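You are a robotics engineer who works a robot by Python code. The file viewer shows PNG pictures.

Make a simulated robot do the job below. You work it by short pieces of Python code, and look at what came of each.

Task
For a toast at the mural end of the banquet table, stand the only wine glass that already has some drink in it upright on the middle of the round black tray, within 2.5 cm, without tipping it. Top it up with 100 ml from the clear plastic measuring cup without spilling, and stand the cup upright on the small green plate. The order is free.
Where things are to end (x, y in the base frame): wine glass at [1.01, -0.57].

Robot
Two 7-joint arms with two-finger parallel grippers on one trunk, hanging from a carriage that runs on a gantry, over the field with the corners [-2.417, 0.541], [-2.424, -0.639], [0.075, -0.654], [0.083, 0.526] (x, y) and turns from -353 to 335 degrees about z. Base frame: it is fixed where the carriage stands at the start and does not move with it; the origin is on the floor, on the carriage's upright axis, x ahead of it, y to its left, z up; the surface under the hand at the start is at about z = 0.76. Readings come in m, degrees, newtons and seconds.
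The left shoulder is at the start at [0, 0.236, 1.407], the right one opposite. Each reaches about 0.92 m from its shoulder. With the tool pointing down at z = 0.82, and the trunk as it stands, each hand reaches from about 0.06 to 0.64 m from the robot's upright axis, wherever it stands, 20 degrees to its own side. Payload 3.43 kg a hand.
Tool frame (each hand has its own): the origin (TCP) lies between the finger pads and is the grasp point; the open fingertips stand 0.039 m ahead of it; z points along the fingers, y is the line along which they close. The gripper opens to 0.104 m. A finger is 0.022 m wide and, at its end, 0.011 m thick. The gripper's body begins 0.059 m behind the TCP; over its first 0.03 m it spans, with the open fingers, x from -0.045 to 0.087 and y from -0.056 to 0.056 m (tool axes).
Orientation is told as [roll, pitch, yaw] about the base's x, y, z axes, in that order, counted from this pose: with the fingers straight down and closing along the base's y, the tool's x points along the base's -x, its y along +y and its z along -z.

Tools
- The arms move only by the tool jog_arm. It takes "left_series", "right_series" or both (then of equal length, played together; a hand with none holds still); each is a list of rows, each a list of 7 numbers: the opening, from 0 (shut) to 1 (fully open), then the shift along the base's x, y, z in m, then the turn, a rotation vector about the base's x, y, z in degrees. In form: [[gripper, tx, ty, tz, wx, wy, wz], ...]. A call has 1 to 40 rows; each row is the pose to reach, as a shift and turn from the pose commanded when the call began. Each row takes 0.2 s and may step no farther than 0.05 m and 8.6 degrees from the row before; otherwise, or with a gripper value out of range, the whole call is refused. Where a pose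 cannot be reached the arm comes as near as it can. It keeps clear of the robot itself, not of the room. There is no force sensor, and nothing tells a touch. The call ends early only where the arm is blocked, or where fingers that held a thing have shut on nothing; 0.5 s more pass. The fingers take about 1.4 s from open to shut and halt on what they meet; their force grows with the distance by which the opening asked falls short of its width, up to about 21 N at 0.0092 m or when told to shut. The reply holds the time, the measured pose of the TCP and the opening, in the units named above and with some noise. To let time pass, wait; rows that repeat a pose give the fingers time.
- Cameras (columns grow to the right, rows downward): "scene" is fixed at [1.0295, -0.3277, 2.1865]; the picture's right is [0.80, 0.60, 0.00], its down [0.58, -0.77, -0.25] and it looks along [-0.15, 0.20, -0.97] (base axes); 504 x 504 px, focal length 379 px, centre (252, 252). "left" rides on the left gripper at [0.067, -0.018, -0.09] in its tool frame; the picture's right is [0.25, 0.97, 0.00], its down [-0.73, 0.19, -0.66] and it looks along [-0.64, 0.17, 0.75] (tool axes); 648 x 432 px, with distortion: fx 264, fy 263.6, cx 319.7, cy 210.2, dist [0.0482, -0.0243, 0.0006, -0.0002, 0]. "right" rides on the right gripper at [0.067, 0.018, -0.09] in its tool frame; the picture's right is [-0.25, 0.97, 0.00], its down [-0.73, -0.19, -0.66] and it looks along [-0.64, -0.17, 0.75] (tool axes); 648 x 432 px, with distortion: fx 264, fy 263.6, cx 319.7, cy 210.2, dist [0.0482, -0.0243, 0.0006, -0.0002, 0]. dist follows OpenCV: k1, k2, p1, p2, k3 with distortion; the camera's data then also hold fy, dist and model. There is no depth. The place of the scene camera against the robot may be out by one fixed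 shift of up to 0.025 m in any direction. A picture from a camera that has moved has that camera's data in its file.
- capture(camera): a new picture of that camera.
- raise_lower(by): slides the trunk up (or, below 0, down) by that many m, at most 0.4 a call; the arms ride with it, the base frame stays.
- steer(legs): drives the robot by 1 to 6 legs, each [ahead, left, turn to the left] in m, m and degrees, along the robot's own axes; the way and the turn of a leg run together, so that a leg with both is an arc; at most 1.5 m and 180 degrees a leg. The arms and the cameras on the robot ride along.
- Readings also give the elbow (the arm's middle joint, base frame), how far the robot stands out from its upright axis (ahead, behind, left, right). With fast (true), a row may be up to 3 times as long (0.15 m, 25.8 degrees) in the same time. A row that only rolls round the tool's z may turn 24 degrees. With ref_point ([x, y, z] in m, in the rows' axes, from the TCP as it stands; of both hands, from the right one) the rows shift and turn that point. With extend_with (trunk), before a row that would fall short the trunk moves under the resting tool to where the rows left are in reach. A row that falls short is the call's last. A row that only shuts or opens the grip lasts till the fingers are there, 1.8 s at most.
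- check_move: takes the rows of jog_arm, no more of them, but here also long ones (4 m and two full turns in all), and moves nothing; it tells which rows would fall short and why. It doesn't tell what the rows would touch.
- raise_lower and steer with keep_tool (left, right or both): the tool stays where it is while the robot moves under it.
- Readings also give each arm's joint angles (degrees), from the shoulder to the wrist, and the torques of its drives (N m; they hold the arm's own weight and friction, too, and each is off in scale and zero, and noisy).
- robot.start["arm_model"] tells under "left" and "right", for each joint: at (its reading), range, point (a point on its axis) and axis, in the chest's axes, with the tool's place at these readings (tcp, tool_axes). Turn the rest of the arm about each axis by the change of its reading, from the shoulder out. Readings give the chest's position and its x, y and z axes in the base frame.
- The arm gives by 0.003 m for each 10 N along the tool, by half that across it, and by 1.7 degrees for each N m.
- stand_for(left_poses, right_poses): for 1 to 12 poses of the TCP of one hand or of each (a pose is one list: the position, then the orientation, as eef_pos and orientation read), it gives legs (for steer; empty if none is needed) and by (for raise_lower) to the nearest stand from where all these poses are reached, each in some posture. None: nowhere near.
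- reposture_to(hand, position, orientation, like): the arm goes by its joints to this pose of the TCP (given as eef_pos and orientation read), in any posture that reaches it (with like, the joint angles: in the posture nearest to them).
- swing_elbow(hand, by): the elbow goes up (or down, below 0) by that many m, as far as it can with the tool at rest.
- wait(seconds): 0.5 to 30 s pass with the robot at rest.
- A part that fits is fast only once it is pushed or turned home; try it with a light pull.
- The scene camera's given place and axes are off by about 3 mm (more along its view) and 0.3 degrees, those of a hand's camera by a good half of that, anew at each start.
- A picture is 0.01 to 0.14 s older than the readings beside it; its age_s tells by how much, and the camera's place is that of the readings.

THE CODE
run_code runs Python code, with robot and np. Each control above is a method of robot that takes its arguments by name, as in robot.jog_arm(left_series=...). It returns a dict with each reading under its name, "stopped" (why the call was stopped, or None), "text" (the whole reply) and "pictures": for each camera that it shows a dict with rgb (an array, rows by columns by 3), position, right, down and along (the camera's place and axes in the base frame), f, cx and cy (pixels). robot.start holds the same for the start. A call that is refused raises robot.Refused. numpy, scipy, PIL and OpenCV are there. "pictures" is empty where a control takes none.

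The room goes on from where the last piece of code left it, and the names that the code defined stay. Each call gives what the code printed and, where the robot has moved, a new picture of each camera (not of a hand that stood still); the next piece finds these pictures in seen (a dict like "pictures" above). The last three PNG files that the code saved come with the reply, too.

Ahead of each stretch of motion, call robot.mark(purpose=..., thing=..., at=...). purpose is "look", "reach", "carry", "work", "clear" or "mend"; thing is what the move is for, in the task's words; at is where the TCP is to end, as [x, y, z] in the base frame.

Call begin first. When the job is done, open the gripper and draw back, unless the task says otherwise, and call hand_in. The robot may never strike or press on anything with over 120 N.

Request:
begin()

```text
The code runs in /workdir/runs/start0.
time: 0.0
left_eef_pos: [0.6074, 0.4404, 1.2263]
left_orientation: [0.0, 0.0, 0.0]
left_finger_gap: 0.1039
left_joint angles: [18.6, 50.8, 23.4, 43.8, 105.8, 163.9, 87.2]
left_joint torques: [-0.99, 24.6, 17.15, 9.97, -0.09, -0.13, 0.0]
left_elbow: [0.2782, 0.3298, 1.2965]
right_eef_pos: [0.4423, -0.4432, 1.1981]
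right_orientation: [0.0, 0.0, 0.0]
right_finger_gap: 0.1043
right_joint angles: [25.0, -9.6, 94.0, 33.7, 105.8, 163.9, 80.8]
right_joint torques: [1.53, 15.06, 15.89, 6.95, -0.16, -0.21, 0.22]
right_elbow: [0.123, -0.294, 1.2705]
trunk travel left (down, up): [-0.421, 0.219]
robot x, y, heading: [0.0025, 0.0001, -0.0]
stands out: [0.657, 0.101, 0.507, 0.508]
chest position: [-0.0004, -0.0009, 1.4067]
chest axes: [[1.0, 0.0, 0.0], [0.0, 1.0, 0.0], [0.0, 0.0, 1.0]]
at 0 s; pictures: scene, right, left
```

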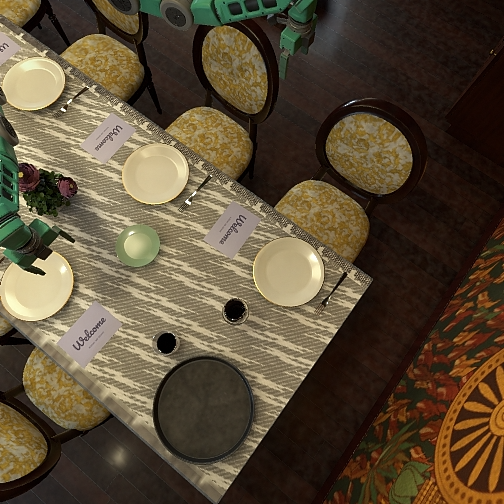

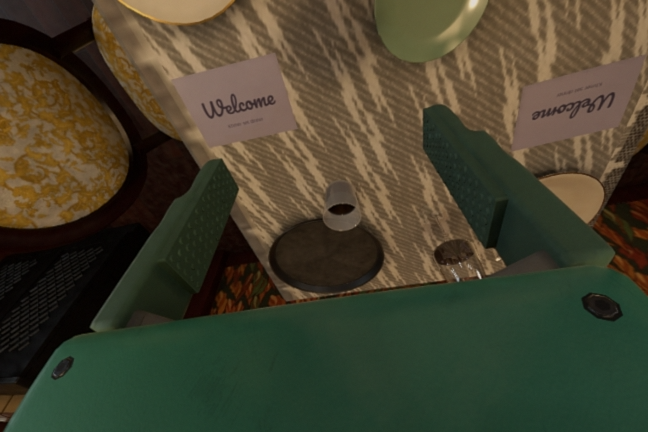

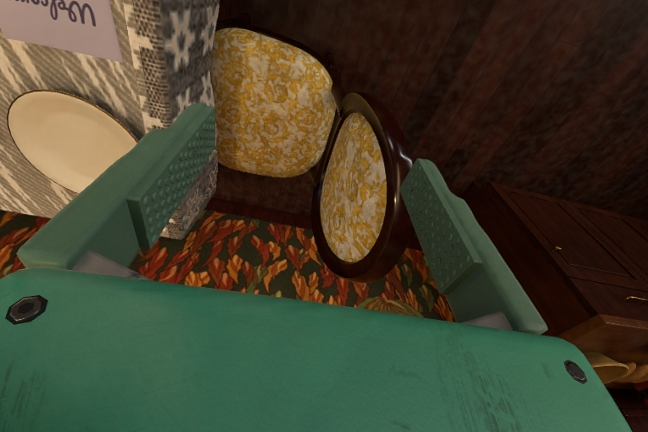

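```python
from PIL import Image
import cv2, json
S=robot.start
print(S.keys())
for k,v in S['pictures'].items():
    print(k,{a:b for a,b in v.items() if a!='rgb'})
print(json.dumps(S['arm_model'],default=lambda o:np.array(o).tolist()))
def crop(p,box,s,name):
    im=Image.fromarray(np.array(p['rgb']).astype(np.uint8)).crop(box)
    im=im.resize((im.width*s,im.height*s),Image.BICUBIC); im.save(name)
P0=S['pictures']
crop(P0['scene'],(100,210,300,480),5,'a.png')
crop(P0['right'],(260,160,520,310),5,'b.png')
crop(P0['scene'],(0,0,504,504),2,'c.png')
```

```text
dict_keys(['stopped', 'text', 'time', 'left_eef_pos', 'left_orientation', 'left_finger_gap', 'left_joint angles', 'left_joint torques', 'left_elbow', 'right_eef_pos', 'right_orientation', 'right_finger_gap', 'right_joint angles', 'right_joint torques', 'right_elbow', 'trunk travel left (down, up)', 'robot x, y, heading', 'stands out', 'chest position', 'chest axes', 'pictures', 'arm_model'])
scene {'position': array([ 1.0295, -0.3277,  2.1865]), 'right': array([0.7994, 0.6008, 0.    ]), 'down': array([ 0.5813, -0.7734, -0.2531]), 'along': array([-0.1521,  0.2023, -0.9674]), 'f': 379.1, 'cx': 252.0, 'cy': 252.0, 'age_s': 0.115}
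right {'position': array([ 0.3746, -0.4251,  1.2882]), 'right': array([0.2529, 0.9674, 0.    ]), 'down': array([ 0.7294, -0.1907,  0.657 ]), 'along': array([ 0.6356, -0.1662, -0.7539]), 'f': 264.0, 'cx': 319.7, 'cy': 210.2, 'fy': 263.6, 'dist': array([ 0.0482, -0.0243,  0.0006, -0.0002,  0.    ]), 'model': 'radial', 'age_s': 0.128}
left {'position': array([0.5401, 0.4231, 1.3152]), 'right': array([-2.521e-01,  9.677e-01,  2.000e-04]), 'down': array([0.7289, 0.1898, 0.6578]), 'along': array([ 0.6364,  0.166 , -0.7532]), 'f': 264.0, 'cx': 319.7, 'cy': 210.2, 'fy': 263.6, 'dist': array([ 0.0482, -0.0243,  0.0006, -0.0002,  0.    ]), 'model': 'radial', 'age_s': 0.126}
{"left": {"at": [18.64, 50.82, 23.4, 43.83, 105.82, 163.86, 87.18], "range": [[-107.0, 107.0], [-66.0, 124.0], [-26.0, 95.0], [2.0, 147.0], [-164.0, 164.0], [-164.0, 164.0], [-172.0, 172.0]], "point": [[0.0, 0.2359, 0.1028], [0.0, 0.2359, 0.0], [0.1188, 0.276, -0.1021], [0.2759, 0.329, -0.11], [0.3934, 0.3686, -0.0865], [0.6075, 0.4409, 0.0339], [0.6075, 0.4409, -0.0361]], "axis": [[0.0, 0.0, 1.0], [0.3197, -0.9475, 0.0], [0.3197, -0.9475, 0.0], [0.3197, -0.9475, 0.0], [-0.8362, -0.2822, -0.4702], [-0.8649, -0.0426, 0.5001], [-0.0001, -0.0001, 1.0]], "slides": [false, false, false, false, false, false, false], "tcp": [0.6075, 0.4409, -0.1806], "tool_axes": [[-1.0, 0.0, -0.0001], [0.0, 1.0, 0.0001], [0.0001, 0.0001, -1.0]]}, "right": {"at": [25.03, -9.62, 94.0, 33.7, 105.83, 163.86, 80.82], "range": [[-107.0, 107.0], [-66.0, 124.0], [-26.0, 95.0], [2.0, 147.0], [-164.0, 164.0], [-164.0, 164.0], [-172.0, 172.0]], "point": [[0.0, -0.2359, 0.1028], [0.0, -0.2359, 0.0], [-0.0245, -0.2245, -0.1594], [0.1247, -0.2941, -0.1379], [0.237, -0.3466, -0.1143], [0.4417, -0.4421, 0.0063], [0.4418, -0.4421, -0.0637]], "axis":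 [[0.0, 0.0, -1.0], [-0.423, -0.9061, 0.0], [-0.423, -0.9061, 0.0], [-0.423, -0.9061, 0.0], [0.7995, -0.3732, 0.4707], [0.8551, -0.1385, -0.4996], [0.0006, -0.0002, -1.0]], "slides": [false, false, false, false, false, false, false], "tcp": [0.4419, -0.4422, -0.2082], "tool_axes": [[-1.0, 0.0002, -0.0006], [0.0002, 1.0, -0.0002], [0.0006, -0.0002, -1.0]]}}
at 0 s; pictures: a.png, b.png, c.png
```

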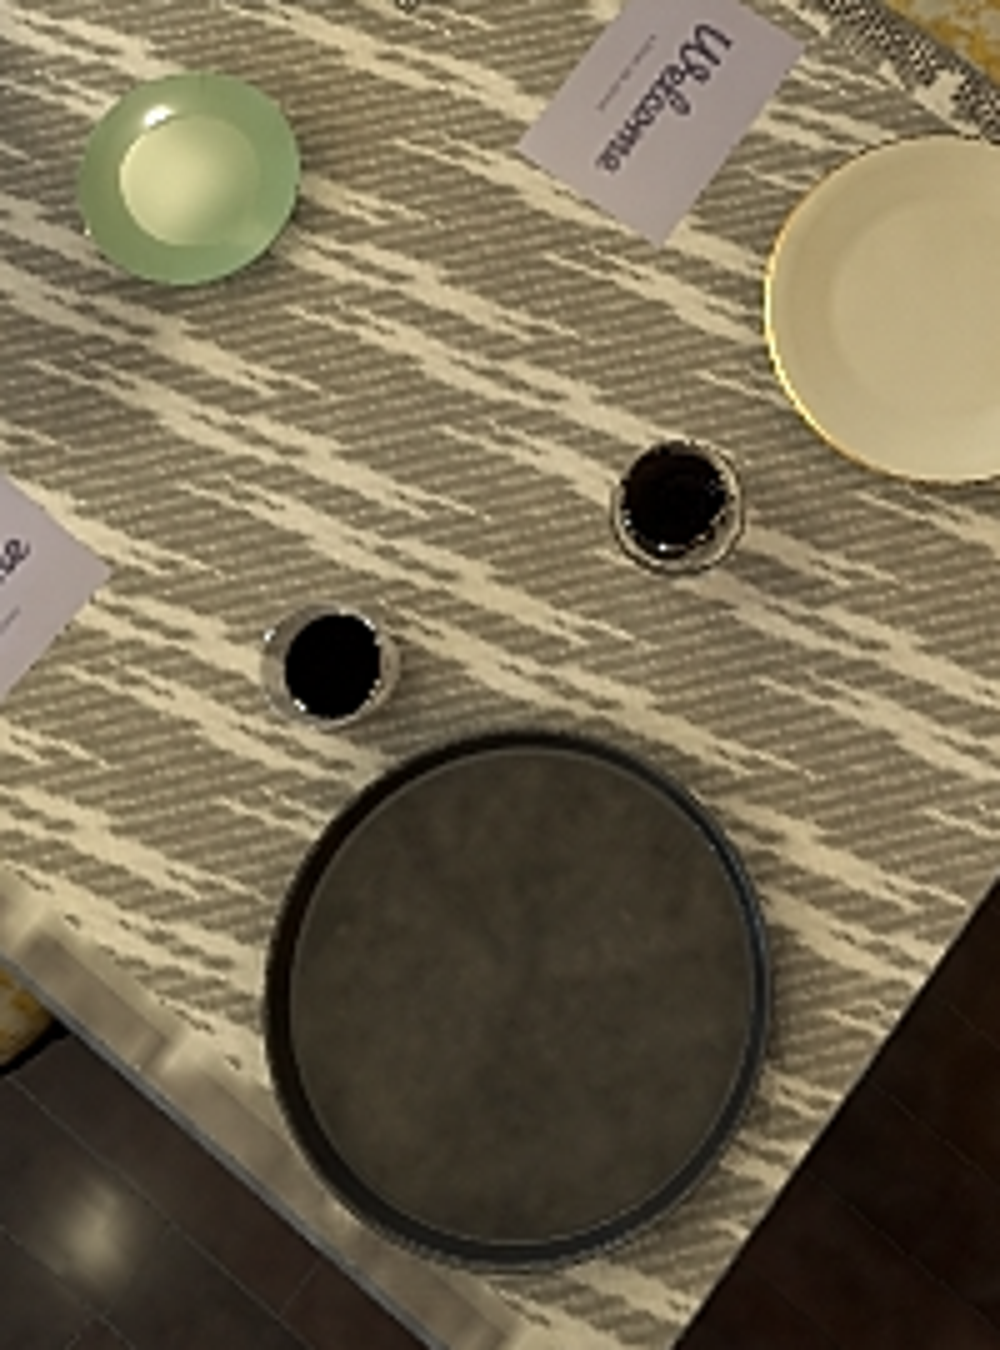

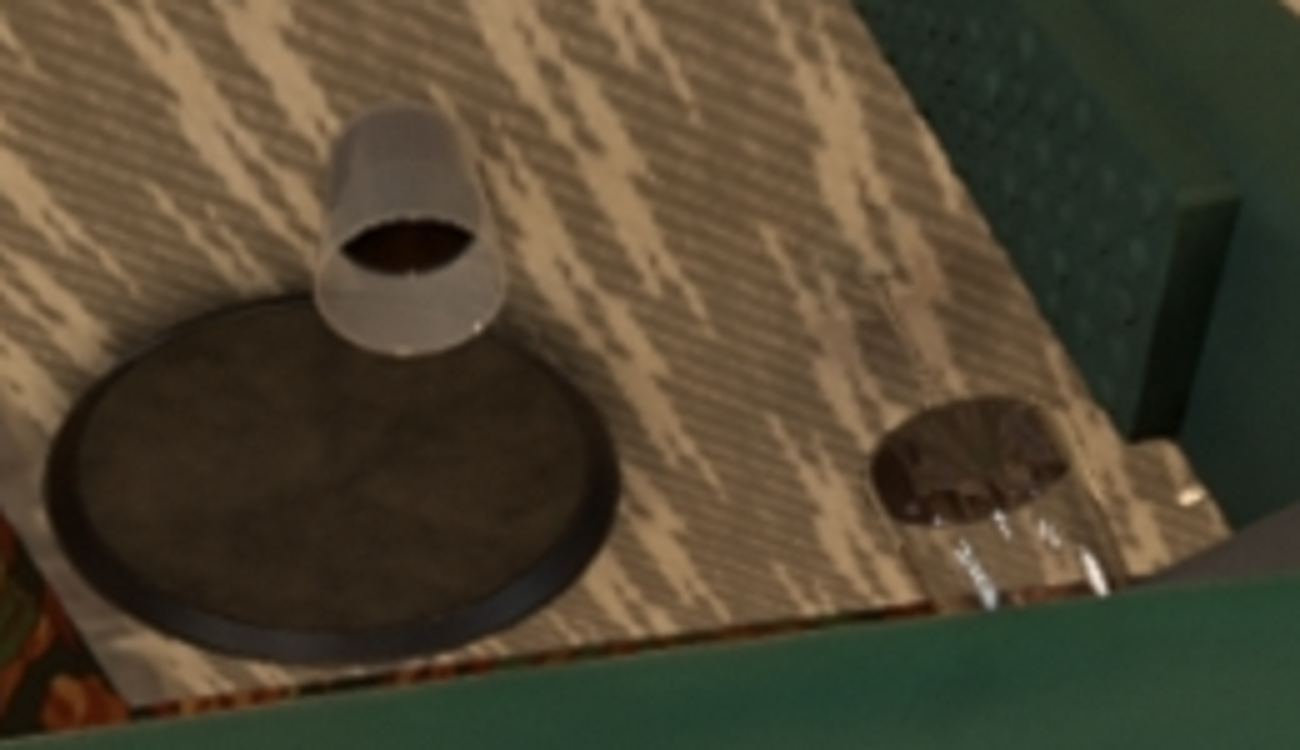

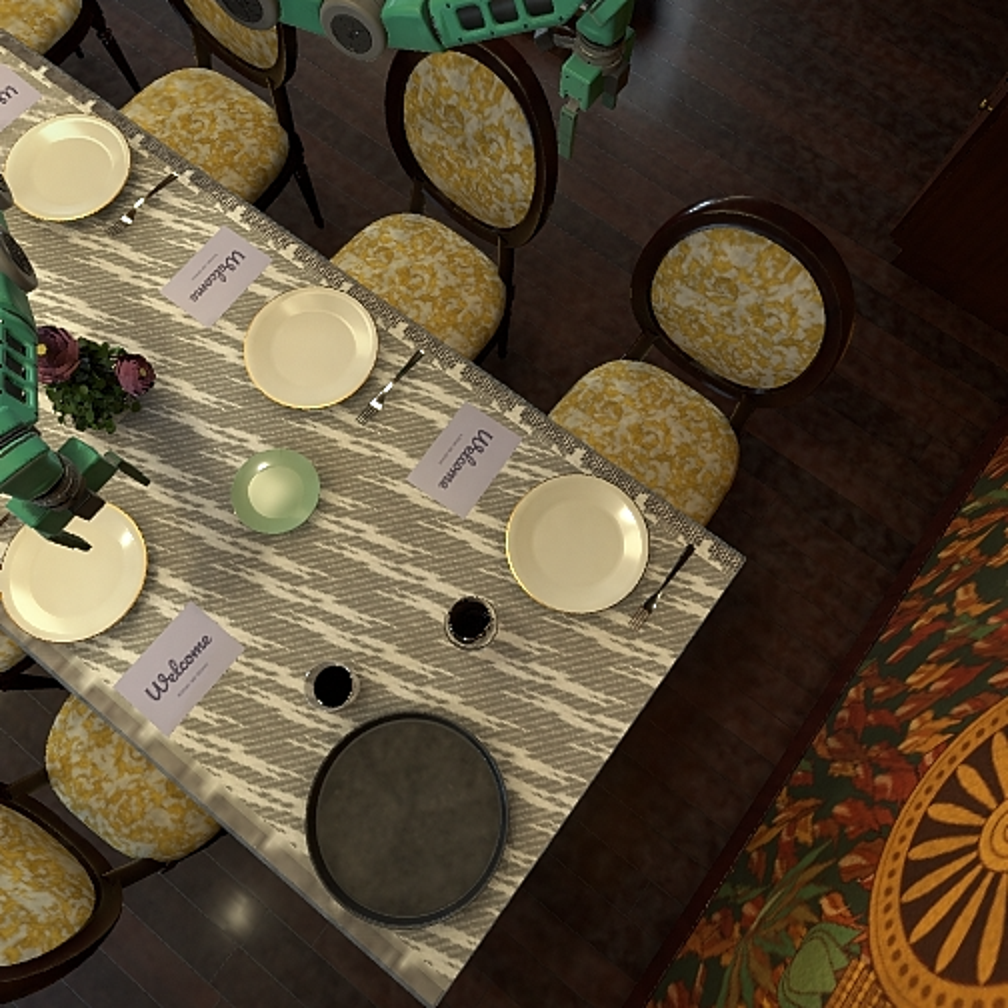

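```python
from scipy.spatial.transform import Rotation as Rot
from scipy.optimize import least_squares
np.set_printoptions(precision=4,suppress=True,linewidth=160)
def K(p): return np.array([[p['f'],0,p['cx']],[0,p.get('fy',p['f']),p['cy']],[0,0,1.]])
def Rc(p): return np.array([p['right'],p['down'],p['along']]).T
def ray(p,u,v):
    d=np.array(p.get('dist',np.zeros(5)),float)
    n=cv2.undistortPoints(np.array([[[u,v]]],float),K(p),d)[0,0]
    r=Rc(p)@np.array([n[0],n[1],1]); return np.array(p['position']),r/np.linalg.norm(r)
def hit(p,u,v,z):
    o,r=ray(p,u,v); return o+r*(z-o[2])/r[2]
def proj(p,X):
    X=np.atleast_2d(X).astype(float)
    c=(X-p['position'])@Rc(p)
    d=np.array(p.get('dist',np.zeros(5)),float)
    return cv2.projectPoints(c,np.zeros(3),np.zeros(3),K(p),d)[0][:,0]
def tri(*obs):
    A=np.zeros((3,3));b=np.zeros(3);L=[]
    for p,u,v in obs:
        o,r=ray(p,u,v);M=np.eye(3)-np.outer(r,r);A+=M;b+=M@o;L.append((M,o))
    X=np.linalg.solve(A,b); return X,[np.linalg.norm(M@(X-o)) for M,o in L]
sc=P0['scene'];rc=P0['right'];lc=P0['left']
a=lambda x,y:(100+x/5-.5,210+y/5-.5)
b=lambda x,y:(260+x/5-.5,160+y/5-.5)
print('tray',hit(sc,*a(520,1000),.77),hit(rc,*b(333,470),.77))
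print('tray r',hit(sc,*a(265,1000),.78),hit(sc,*a(775,1000),.78))
print('plate',hit(sc,*a(190,180),.77), hit(sc,*a(80,180),.775),hit(sc,*a(300,180),.775))
print('cup rim',tri((sc,*a(331,667)),(rc,*b(410,287))))
print('glass liq',tri((sc,*a(675,497)),(rc,*b(972,470))))
print('glass foot',hit(rc,*b(872,270),.77))
print('card corner',tri((sc,122,324.5),(rc,297,127)))
print('card corner',tri((sc,*a(518,148)),(rc,511,151)))
print('table corner',tri((sc,218,503),(rc,*b(133,708))))
for uv in [(372,279),(218,503),(0,15),(0,310),(50,190),(289,271),(155,173),(37,285)]: print(uv,hit(sc,*uv,.76))
```

```text
tray [ 1.0125 -0.5864  0.77  ] [ 0.9852 -0.5647  0.77  ]
tray r [ 0.8716 -0.6906  0.78  ] [ 1.1537 -0.4786  0.78  ]
plate [ 0.436  -0.2775  0.77  ] [ 0.3701 -0.3288  0.775 ] [ 0.5061 -0.2266  0.775 ]
cup rim (array([ 0.7764, -0.4815,  0.8496]), [np.float64(0.002125165892029487), np.float64(0.0021251658920294065)])
glass liq (array([ 0.8995, -0.2529,  0.9025]), [np.float64(6.951477162755928e-05), np.float64(6.951477162755891e-05)])
glass foot [ 0.8979 -0.2537  0.77  ]
card corner (array([ 0.5871, -0.5353,  0.7579]), [np.float64(0.005656676837672493), np.float64(0.005656676837672364)])
card corner (array([ 0.6664, -0.144 ,  0.8801]), [np.float64(0.024148359943324125), np.float64(0.024148359943324104)])
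table corner (array([ 1.2329, -0.7834,  0.7567]), [np.float64(0.0023838720220885107), np.float64(0.0023838720220884973)])
(372, 279) [1.2356 0.1607 0.76  ]
(218, 503) [ 1.232  -0.7848  0.76  ]
(0, 15) [-0.8161  0.1773  0.76  ]
(0, 310) [ 0.1865 -0.7749  0.76  ]
(50, 190) [-0.0074 -0.3144  0.76  ]
(289, 271) [ 0.9641 -0.0043  0.76  ]
(155, 173) [ 0.2844 -0.0006  0.76  ]
(37, 285) [ 0.2295 -0.6243  0.76  ]
at 0 s; pictures: none, as the robot has not moved
```

```python
def cap(cam,n=6):
    ps=[robot.capture(camera=cam)['pictures'][cam] for i in range(n)]
    p=dict(ps[-1]); p['rgb']=np.mean([np.array(q['rgb'],float) for q in ps],0)
    for k in ['position','right','down','along']: p[k]=np.mean([q[k] for q in ps],0)
    return p
sc0=cap('scene');r0=cap('right');l0=cap('left')
def crop(p,box,s,name,gam=1.0,pts=None):
    x=255*(np.clip(np.array(p['rgb'],float),0,255)/255)**gam
    im=Image.fromarray(x.astype(np.uint8)).crop(box)
    im=im.resize((im.width*s,im.height*s),Image.BICUBIC)
    if pts is not None:
        A=np.array(im)
        for i,P in enumerate(pts):
            col=[(255,0,0),(0,255,255),(255,255,0),(0,255,0),(255,0,255)][i%5]
            for u,v in proj(p,P):
                cv2.circle(A,(int(round((u+.5-box[0])*s)),int(round((v+.5-box[1])*s))),1,col,-1)
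        im=Image.fromarray(A)
    im.save(name)
crop(sc0,(140,285,260,370),10,'a.png',.7)
crop(r0,(305,170,385,245),12,'b.png',.7)
crop(r0,(405,190,505,290),10,'c.png',.7)
print(r0['position'],robot.capture(camera='scene')['text'])
print('chair top',tri((sc0,388,101),(l0,362,276)))
AM=S['arm_model']
def fk(h,q,all=False):
    m=AM[h];R=np.eye(3);t=np.zeros(3);pts=[];axs=[]
    for i in range(7):
        p=np.array(m['point'][i]);ax=np.array(m['axis'][i],float);ax/=np.linalg.norm(ax)
        pts.append(R@p+t);axs.append(R@ax)
        Ri=Rot.from_rotvec(ax*np.radians(q[i]-m['at'][i])).as_matrix()
        t=t+R@(p-Ri@p);R=R@Ri
    T=R@np.array(m['tcp'])+t;RR=R@np.array(m['tool_axes']).T
    return (T,RR,np.array(pts),np.array(axs)) if all else (T,RR)
print(fk('right',[0,0,0,0,0,0,0],True))
```

```text
[ 0.3746 -0.4251  1.2882] taken
chair top (array([0.9019, 0.6046, 1.0511]), [np.float64(0.014506390945336716), np.float64(0.014506390945336468)])
(array([-0.    , -0.236 , -0.9145]), array([[-1.    , -0.0002,  0.    ],
       [-0.0002,  1.    ,  0.0001],
       [-0.    ,  0.0001, -1.    ]]), array([[ 0.    , -0.2359,  0.1028],
       [ 0.    , -0.2359,  0.    ],
       [-0.    , -0.2359, -0.1617],
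       [ 0.0375, -0.2359, -0.3234],
       [-0.    , -0.236 , -0.4439],
       [-0.0001, -0.2359, -0.7   ],
       [-0.0001, -0.2359, -0.77  ]]), array([[ 0.    ,  0.    , -1.    ],
       [ 0.0001, -1.    ,  0.    ],
       [ 0.0001, -1.    ,  0.    ],
       [ 0.0001, -1.    , -0.    ],
       [-0.    ,  0.    , -1.    ],
       [ 0.0001, -0.8659, -0.5002],
       [ 0.    ,  0.0001, -1.    ]]))
at 0 s; pictures: a.png, b.png, c.png
```

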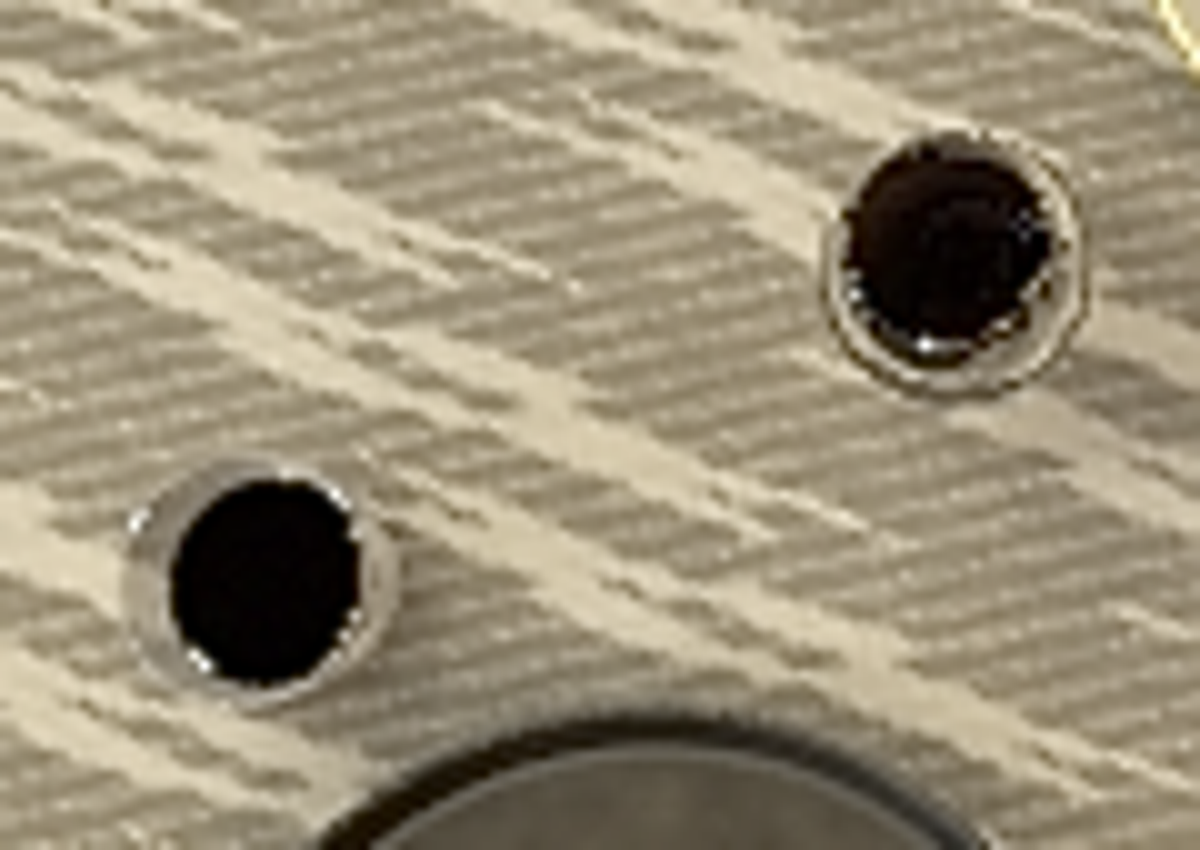

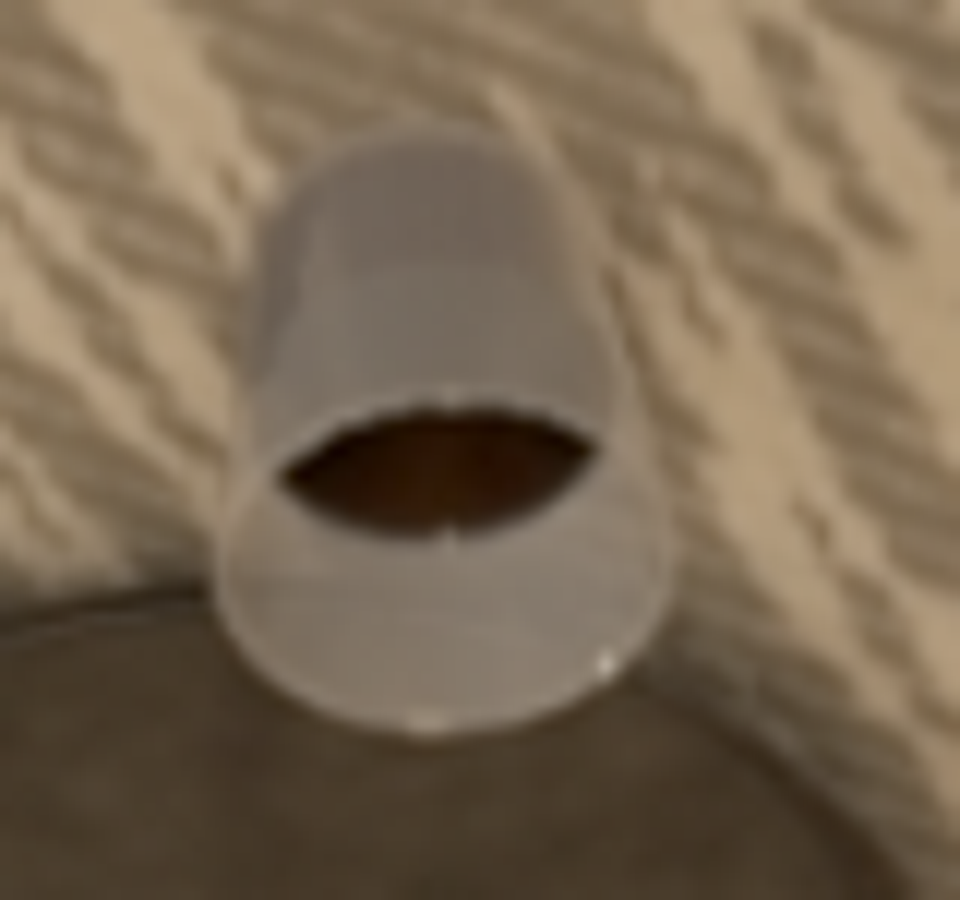

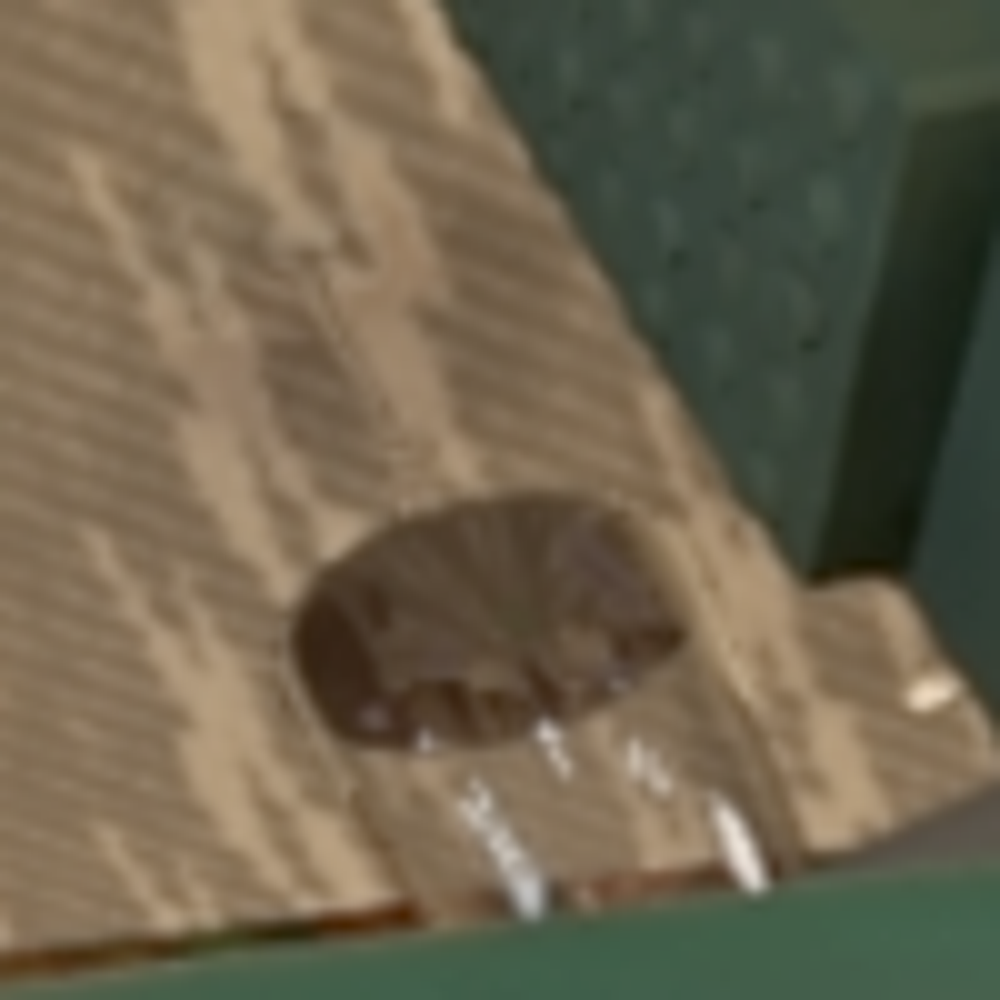

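```python
from scipy.ndimage import map_coordinates, gaussian_filter
from scipy.optimize import minimize
def gray(p,s=0): 
    g=np.array(p['rgb'],float).mean(2); return gaussian_filter(g,s) if s else g
def samp(p,g,X):
    uv=proj(p,X); return map_coordinates(g,[uv[:,1],uv[:,0]],order=1,mode='nearest')
def shifted(p,d,w=(0,0,0)):
    q=dict(p);q['position']=np.array(p['position'])+d
    R=Rot.from_rotvec(np.radians(w)).as_matrix()
    for k in ['right','down','along']: q[k]=R@p[k]
    return q
gs=gray(sc0,.7);gr=gray(r0,1.0)
def patch_off(pa,ga,pb,gb,c,z,hw=.04):
    xs=np.linspace(-hw,hw,30);X=np.array([[c[0]+i,c[1]+j,z] for i in xs for j in xs])
    A=samp(pa,ga,X);f=lambda d:-np.corrcoef(A,samp(pb,gb,X+[d[0],d[1],0]))[0,1]
    best=min([(f((i,j)),i,j) for i in np.arange(-.03,.031,.005) for j in np.arange(-.03,.031,.005)])
    r=minimize(f,best[1:],method='Nelder-Mead',options=dict(xatol=1e-5,initial_simplex=np.array(best[1:])+np.array([[0,0],[.002,0],[0,.002]])))
    return r.x,-r.fun
obs=[]
for uv in [(300,40),(340,90),(380,110),(360,150),(400,190),(410,240),(280,180),(238,103),(170,55),(500,50),(570,108),(560,30),(470,95)]:
    c=hit(r0,*uv,.76);d,cc=patch_off(r0,gr,sc0,gs,c,.76)
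    print(uv,c,d,round(cc,2))
    if cc>.8: obs.append((uv,proj(sc0,c+[d[0],d[1],0])[0]))
def res(x,z):
    s=shifted(sc0,x[:3],x[3:6]);r=shifted(r0,[0,0,0],x[6:9])
    return np.r_[np.concatenate([(hit(s,*b_,z)-hit(r,*a_,z))[:2]/.001 for a_,b_ in obs]),x[:3]/.015,x[3:6]/.3,x[6:9]/.17]
o=least_squares(res,np.zeros(9),args=(.76,));print(o.x,o.cost)
SCX=o.x.copy()
scc=shifted(sc0,SCX[:3],SCX[3:6]);rcc=shifted(r0,[0,0,0],SCX[6:9])
print('tray',hit(scc,*a(522,995),.765),hit(rcc,*b(333,465),.765))
print('plate',hit(scc,*a(190,180),.77))
print('cup rim',tri((scc,*a(331,667)),(rcc,*b(410,287))))
print('glass liq',tri((scc,*a(675,497)),(rcc,*b(972,470))))
print('glass foot',hit(rcc,*b(872,270),.77))
for z in [.95,.97,.99,1.01]: print(z,hit(scc,235,311.2,z),np.linalg.norm(hit(scc,222,311.2,z)-hit(scc,248,311.2,z)))
```

```text
(300, 40) [ 0.4435 -0.4773  0.76  ] [-0.0043 -0.008 ] 0.99
(340, 90) [ 0.5379 -0.4282  0.76  ] [-0.0026 -0.0072] 1.0
(380, 110) [ 0.5949 -0.3592  0.76  ] [-0.0021 -0.0069] 0.99
(360, 150) [ 0.6716 -0.4108  0.76  ] [-0.0014 -0.0074] 1.0
(400, 190) [ 0.8059 -0.3322  0.76  ] [-0.0003 -0.0075] 0.99
(410, 240) [ 0.9987 -0.3153  0.76  ] [ 0.0027 -0.0067] 0.9
(280, 180) [ 0.7022 -0.6096  0.76  ] [-0.0008 -0.0086] 0.98
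(238, 103) [ 0.5118 -0.6251  0.76  ] [-0.0039 -0.0096] 0.99
(170, 55) [ 0.4091 -0.7018  0.76  ] [-0.0054 -0.0106] 0.97
(500, 50) [ 0.5456 -0.1511  0.76  ] [-0.002  -0.0051] 0.97
(570, 108) [ 0.6869 -0.0024  0.76  ] [-0.0008 -0.005 ] 0.98
(560, 30) [ 0.5393 -0.0606  0.76  ] [-0.0019 -0.0048] 0.98
(470, 95) [ 0.6109 -0.192   0.76  ] [-0.0284 -0.0161] 0.51
[-0.0044  0.0015 -0.0107  0.1929 -0.1533  0.0573 -0.078  -0.0852 -0.0216] 2.4124588470597774
tray [ 1.0113 -0.5756  0.765 ] [ 0.9885 -0.5662  0.765 ]
plate [ 0.4404 -0.2723  0.77  ]
cup rim (array([ 0.7777, -0.4784,  0.8491]), [np.float64(0.0018295850247027254), np.float64(0.0018295850247028954)])
glass liq (array([ 0.9003, -0.2506,  0.9027]), [np.float64(0.0027708566596520465), np.float64(0.002770856659652047)])
glass foot [ 0.8993 -0.2544  0.77  ]
0.95 [ 0.9101 -0.2557  0.95  ] 0.08347315100334551
0.97 [ 0.9119 -0.2569  0.97  ] 0.08211124429644626
0.99 [ 0.9138 -0.258   0.99  ] 0.080749337589547
1.01 [ 0.9157 -0.2592  1.01  ] 0.07938743088264767
at 0 s; pictures: none, as the robot has not moved
```

```python
R0=np.diag([-1.,1,-1])
def Rside(yaw,tilt):
    y,t=np.radians([yaw,tilt]);z=np.array([np.cos(y)*np.cos(t),np.sin(y)*np.cos(t),-np.sin(t)])
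    x=np.array([np.cos(y)*np.sin(t),np.sin(y)*np.sin(t),np.cos(t)]);return np.array([x,np.cross(z,x),z]).T
def rv(ax,deg): ax=np.array(ax,float);return Rot.from_rotvec(ax/np.linalg.norm(ax)*np.radians(deg)).as_matrix()
def toR(o): return Rot.from_euler('xyz',o,degrees=True).as_matrix()@R0
def toO(R): return Rot.from_matrix(R@R0.T).as_euler('xyz',degrees=True)
def hd(y): return np.array([np.cos(np.radians(y)),np.sin(np.radians(y)),0])
def ik(h,P,R,st,q0,w=.002):
    C=np.array(st[:3]);RC=rv([0,0,1],st[3]);Pl=RC.T@(np.array(P)-C);Rl=RC.T@R
    rg=np.array(AM[h]['range']);q0=np.clip(q0,rg[:,0]+1,rg[:,1]-1)
    def f(q):
        T,RR=fk(h,q);return np.r_[(T-Pl)*1000,np.degrees(Rot.from_matrix(RR@Rl.T).as_rotvec())*3,(q-q0)*w]
    r=least_squares(f,q0,bounds=(rg[:,0],rg[:,1]),max_nfev=60);return r.x,np.linalg.norm(r.fun[:6])
G=np.array([.902,-.253]);T=np.array([1.01,-.57]);Cp=np.array([.778,-.479]);PL=np.array([.44,-.272])
for st in [(.07,-.25,1.407,50),(.07,-.25,1.33,45),(.07,-.3,1.33,35)]:
    sh=np.array(st[:2])+.236*np.array([np.sin(np.radians(st[3])),-np.cos(np.radians(st[3]))]);print(st,sh)
    yw=lambda p:np.degrees(np.arctan2(*(np.array(p[:2])-sh)[::-1]))
    for seed in ([0,0,60,40,-60,60,80],[0,0,60,40,60,-60,-80]):
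      print(' seed',seed)
      for n,P,R in [('glass',[*G,.92],Rside(yw(G),10)),('tray',[*T,.93],Rside(yw(T),10)),('cup',[*Cp,.82],Rside(yw(Cp),15)),('pour0',[1.0,-.66,1.0],Rside(-10,15)),('pour',[1.0,-.62,1.04],rv(hd(-10),-75)@Rside(-10,15)),('plate',[*PL,.83],Rside(yw(PL),15)),('plate',[*PL,.83],Rside(90,15))]:
        q,e=ik('right',P,R,st,np.array(seed,float));print('  ',n,round(yw(P)),q.round(0),round(e,2))
```

```text
(0.07, -0.25, 1.407, 50) [ 0.2508 -0.4017]
 seed [0, 0, 60, 40, -60, 60, 80]
   glass 13 [ 37.  18. -13.  68.   5.   7. 172.] 1.32
   tray -12 [ 62.  53. -13.  18.  -4.  24. 172.] 9.75
   cup -8 [ 58. -22.  61.   8.  -8.  31. 172.] 0.0
   pour0 -19 [ 72.  37.   4.  36.  85. -14.  99.] 0.01
   pour -16 [63. 24. 35. 12. 33. 21. 63.] 0.0
   plate 34 [ 16. -66.  32.  77. -10.  37. 171.] 0.0
   plate 34 [  74.  -50.   86.    2. -156.  117.  172.] 14.39
 seed [0, 0, 60, 40, 60, -60, -80]
   glass 13 [  38.   19.  -13.   69.  -11.    7. -172.] 1.95
   tray -12 [  64.   49.  -13.   25.  -18.   19. -172.] 13.66
   cup -8 [  59.    1.  -13.   75.  -15.   13. -172.] 4.21
   pour0 -19 [  72.   37.   27.    2.  -59.   17. -133.] 0.0
   pour -16 [  63.   26.   16.   36. -120.  -16. -126.] 0.0
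   plate 34 [  12.  -66.   32.   77. -164.  -37.    5.] 0.86
   plate 34 [  72.  -43.   36.   63. -158.  124. -171.] 0.0
(0.07, -0.25, 1.33, 45) [ 0.2369 -0.4169]
 seed [0, 0, 60, 40, -60, 60, 80]
   glass 14 [ 31.  -5.  41.  44.  20.  -0. 160.] 0.0
   tray -11 [ 56.  41. -13.  49.   7.   3. 172.] 0.66
   cup -7 [ 52. -14.  10.  80.  21.  -0. 159.] 0.01
   pour0 -18 [ 65.  25.  32.  27.  50. -16. 137.] 0.0
   pour -15 [56. 19. 55.  5. 55. 18. 42.] 0.0
   plate 35 [  9. -66.  17. 105.  -3.  23. 172.] 0.44
   plate 35 [  66.  -63.   95.   14. -157.  126.  172.] 33.51
 seed [0, 0, 60, 40, 60, -60, -80]
   glass 14 [  31.   -5.   41.   44.  -20.    0. -160.] 0.0
   tray -11 [  56.   41.  -13.   49.   -9.    3. -172.] 0.75
   cup -7 [  52.  -15.   10.   79.  -19.    0. -161.] 0.0
   pour0 -18 [  62.   26.   48.    2.  -10.   -0. -172.] 22.15
   pour -15 [  56.   20.   32.   35.  -80.  -15. -167.] 0.0
   plate 35 [   6.  -51.  -11.  120. -164.  -21.   -4.] 1.46
   plate 35 [  56.  -15.  -13.  115.  140. -164. -172.] 126.51
(0.07, -0.3, 1.33, 35) [ 0.2054 -0.4933]
 seed [0, 0, 60, 40, -60, 60, 80]
   glass 19 [ 16.  15.  19.  46.  20.  -0. 160.] 0.0
   tray -5 [ 40.  50. -13.  36.   4.   9. 172.] 1.72
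   cup 1 [ 34. -10.  10.  75.  21.  -0. 159.] 0.01
   pour0 -12 [ 47.  29.  38.  13.  28.  -6. 155.] 0.0
   pour -9 [39. 29. 45.  3. 60. 26. 34.] 0.02
   plate 43 [ -9. -41. -11. 117.   2.  12. 172.] 0.95
   plate 43 [  38.  -55.   95.    2. -130.  109.  172.] 61.68
 seed [0, 0, 60, 40, 60, -60, -80]
   glass 19 [  16.   14.   19.   46.  -20.    0. -160.] 0.0
   tray -5 [  41.   49.  -13.   37.  -12.    8. -172.] 2.88
   cup 1 [  34.  -10.   11.   74.  -19.    0. -161.] 0.0
   pour0 -12 [  47.   31.   43.    2.   -8.   -1. -172.] 5.53
   pour -9 [  39.   29.   23.   34.  -83.  -24. -158.] 0.0
   plate 43 [  -7.  -40.  -13.  118.  -14.   12. -172.] 1.85
   plate 43 [  32.  -42.   30.   84. -133.   98. -138.] 0.0
at 0 s; pictures: none, as the robot has not moved
```

```python
from scipy.spatial.transform import Slerp
def interp(P0_,R0_,P1,R1,n):
    s=Slerp([0,1],Rot.from_matrix([R0_,R1]));return [(np.array(P0_)+(np.array(P1)-P0_)*t,s(t).as_matrix()) for t in np.linspace(0,1,n+1)[1:]]
for st in [(.065,-.27,1.407,70),(.065,-.33,1.407,75),(.065,-.30,1.35,65)]:
    q=np.array(AM['right']['at']);Tl,Rl=fk('right',q);RC=rv([0,0,1],st[3]);Pp=RC@Tl+st[:3];Rp=RC@Rl
    print(st,Pp)
    for n,P,R in [('pre',np.r_[G,.96]-.13*hd(-35),Rside(-35,10)),('glass',[*G,.93],Rside(-35,10)),('tray',[*T,.94],Rside(-45,10)),('back',np.r_[T,.95]-.12*hd(-45),Rside(-45,10)),('precup',np.r_[Cp,.84]-.11*hd(-55),Rside(-55,25)),('cup',[*Cp,.80],Rside(-55,25)),('pour0',np.r_[T,1.0]-.1*hd(35),Rside(-55,25)),('pour',np.r_[T,1.03]-.08*hd(35),rv(hd(-55),-70)@Rside(-55,25)),('pour0',np.r_[T,1.0]-.1*hd(35),Rside(-55,25)),('plate',[*PL,.81],Rside(-65,25)),('off',np.r_[PL,.88]-.11*hd(-65),Rside(-65,25))]:
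        em=0
        for Pi,Ri in interp(Pp,Rp,P,R,5):
            q,e=ik('right',Pi,Ri,st,q,.01);em=max(em,e)
        Pp,Rp=np.array(P),R
        print('  ',n,q.round(0),round(e,2),round(em,2))
```

```text
(0.065, -0.27, 1.407, 70) [ 0.6317 -0.006   1.1988]
   pre [ 29. -13.  61.  20.  69.  87.  84.] 0.0 0.0
   glass [44. 10. 40. 13. 66. 71. 96.] 0.0 0.0
   tray [ 78.  54. -13.  19.  56.  44. 114.] 10.95 10.95
   back [ 67.  68. -26.   2.  45.  73. 120.] 31.43 31.43
   precup [ 46.  55. -26.   2.  67.  97. 116.] 68.03 68.03
   cup [ 63.  55. -26.   2.  60.  74. 125.] 33.24 62.17
   pour0 [ 80.  79. -26.   2.  74.  60.  98.] 46.49 52.36
   pour [ 75.  61. -13.  19.  67.  84.  16.] 1.76 34.48
   pour0 [ 83.  25.  -2.  67. 110.  56.  50.] 0.0 0.0
   plate [ -4. -15.  -7.  88.  67. 161.  66.] 0.01 0.01
   off [-16. -36.  83.  13.  76. 164.  77.] 0.0 0.01
(0.065, -0.33, 1.407, 75) [ 0.6065 -0.0176  1.1988]
   pre [30. -5. 57. 16. 68. 92. 83.] 0.0 0.0
   glass [44. 16. 35. 11. 66. 75. 96.] 0.0 0.0
   tray [ 78.  53. -13.  19.  57.  50. 112.] 4.87 4.87
   back [ 67.  68. -26.   2.  48.  78. 117.] 32.47 32.47
   precup [ 45.  56. -26.   2.  71.  99. 114.] 63.26 63.26
   cup [ 62.  55. -26.   2.  64.  78. 123.] 32.86 58.24
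   pour0 [ 80.  78. -26.   2.  74.  66.  97.] 53.33 56.58
   pour [ 77.  71. -20.  10.  65.  89.  21.] 0.01 40.89
   pour0 [ 80.  78. -26.   2.  74.  66.  97.] 53.33 53.33
   plate [ -2.  49. -26.   2. 101. 127. 120.] 63.13 108.38
   off [-11.  59. -26.   2.  94. 148. 103.] 65.76 66.77
(0.065, -0.3, 1.35, 65) [ 0.6525 -0.0864  1.1418]
   pre [20. -9. 66. 17. 69. 93. 76.] 0.0 0.0
   glass [34. 10. 47. 12. 70. 75. 87.] 0.0 0.0
   tray [ 67.  37.  20.  11.  66.  50. 100.] 0.0 0.0
   back [58. -2. 55. 22. 75. 60. 85.] 0.0 0.0
   precup [ 37. -35.  70.  33.  85.  89.  81.] 0.0 0.0
   cup [ 53. -19.  57.  25.  85.  70.  88.] 0.0 0.0
   pour0 [ 72.   2.  65.  18. 103.  58.  59.] 0.0 0.0
   pour [66. 44. 25.  2. 67. 91.  8.] 0.0 0.0
   pour0 [ 72.   4.  51.  35. 106.  61.  52.] 0.0 0.0
   plate [-10. -42.  66.  41.  70. 159.  71.] 0.0 0.0
   off [-20. -33.  95.   2.  74. 164.  74.] 13.3 13.3
at 0 s; pictures: none, as the robot has not moved
```

```python
def leg(cur,goal):
    th=np.radians(goal[2]-cur[2]);d=rv([0,0,1],-cur[2])[:2,:2]@(np.array(goal[:2])-cur[:2])
    if abs(th)>1e-4:
        V=np.array([[np.sin(th),-(1-np.cos(th))],[1-np.cos(th),np.sin(th)]])/th;d=np.linalg.solve(V,d)
    return [float(d[0]),float(d[1]),float(np.degrees(th))]
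L=leg(np.array(S['robot x, y, heading']),[.062,-.30,65]);print(L)
robot.mark(purpose='reach',thing='wine glass',at=[.902,-.253,.93])
r=robot.steer(legs=[L]);print(r['text'])
r1=cap('right');l1=cap('left');s1=cap('scene')
```

```text
[-0.11724895921374388, -0.30095211203268485, 65.0]
time: 3.3
left_eef_pos: [-0.0781, 0.4404, 1.2263]
left_orientation: [0.0, -0.1, 64.5]
left_finger_gap: 0.1039
left_joint angles: [18.7, 50.8, 23.4, 43.9, 105.9, 163.9, 87.2]
left_joint torques: [-1.08, 24.79, 16.67, 9.53, -0.12, -0.09, 0.08]
left_elbow: [-0.117, 0.0885, 1.2996]
right_eef_pos: [0.6484, -0.0897, 1.1993]
right_orientation: [0.0, 0.0, 64.5]
right_finger_gap: 0.1043
right_joint angles: [25.0, -9.6, 94.0, 33.7, 105.8, 163.9, 80.8]
right_joint torques: [2.0, 14.37, 15.54, 7.12, -0.08, -0.31, 0.2]
right_elbow: [0.3783, -0.3132, 1.2693]
trunk travel left (down, up): [-0.421, 0.219]
robot x, y, heading: [0.0594, -0.3018, 64.6]
stands out: [0.657, 0.101, 0.507, 0.508]
chest position: [0.0592, -0.2995, 1.4071]
chest axes: [[0.4302, 0.9027, 0.0001], [-0.9027, 0.4302, 0.0001], [0.0001, -0.0002, 1.0]]
at 3 s; pictures: scene, right, left
```

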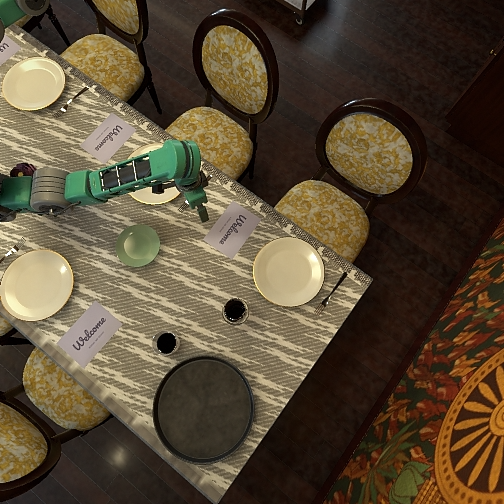

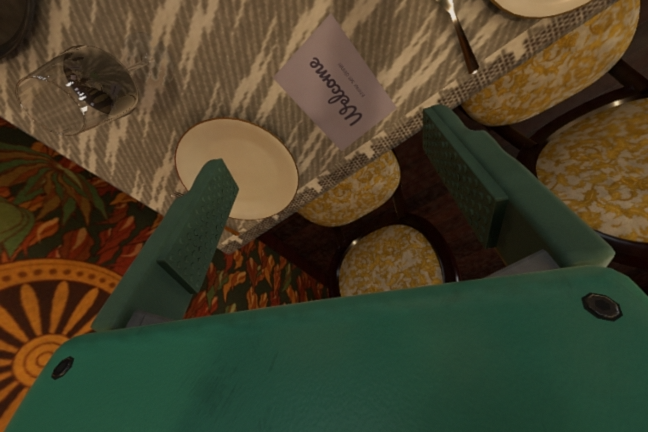

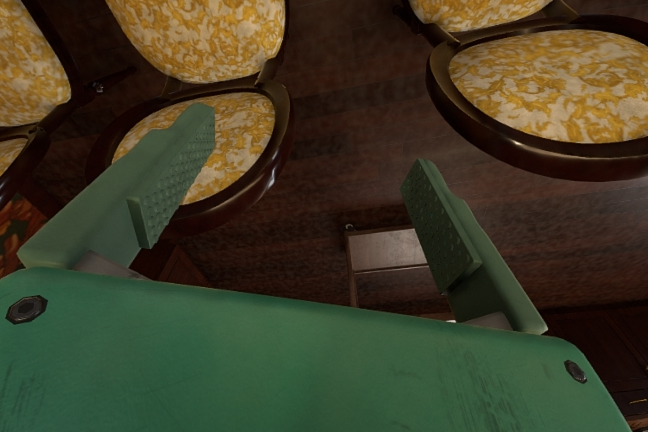

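```python
def circ(c,r,n=72,R=np.eye(3)):
    t=np.linspace(0,2*np.pi,n,endpoint=False);return np.array(c)+(np.c_[np.cos(t),np.sin(t),0*t]*r)@R.T
crop(r1,(0,25,180,150),7,'a.png',.6)
crop(r1,(0,25,180,150),7,'b.png',.6,[circ([*G,.98],.04),circ([*G,.905],.036),circ([*G,.76],.04)])
for z in [.95,1.0,1.05]:
    print(z,hit(l1,590,176,z),hit(l1,500,152,z),hit(scc,235,12,z),hit(scc,215,17,z),hit(scc,255,19,z))
```

```text
0.95 [-0.4731  0.6941  0.95  ] [-0.3213  0.6206  0.95  ] [0.1823 0.688  0.95  ] [0.1339 0.62   0.95  ] [0.2669 0.7088 0.95  ]
1.0 [-0.4208  0.6501  1.    ] [-0.2897  0.5866  1.    ] [0.2167 0.6466 1.    ] [0.1702 0.5814 1.    ] [0.2978 0.6666 1.    ]
1.05 [-0.3686  0.606   1.05  ] [-0.2582  0.5526  1.05  ] [0.251  0.6052 1.05  ] [0.2066 0.5429 1.05  ] [0.3288 0.6244 1.05  ]
at 3 s; pictures: a.png, b.png
```

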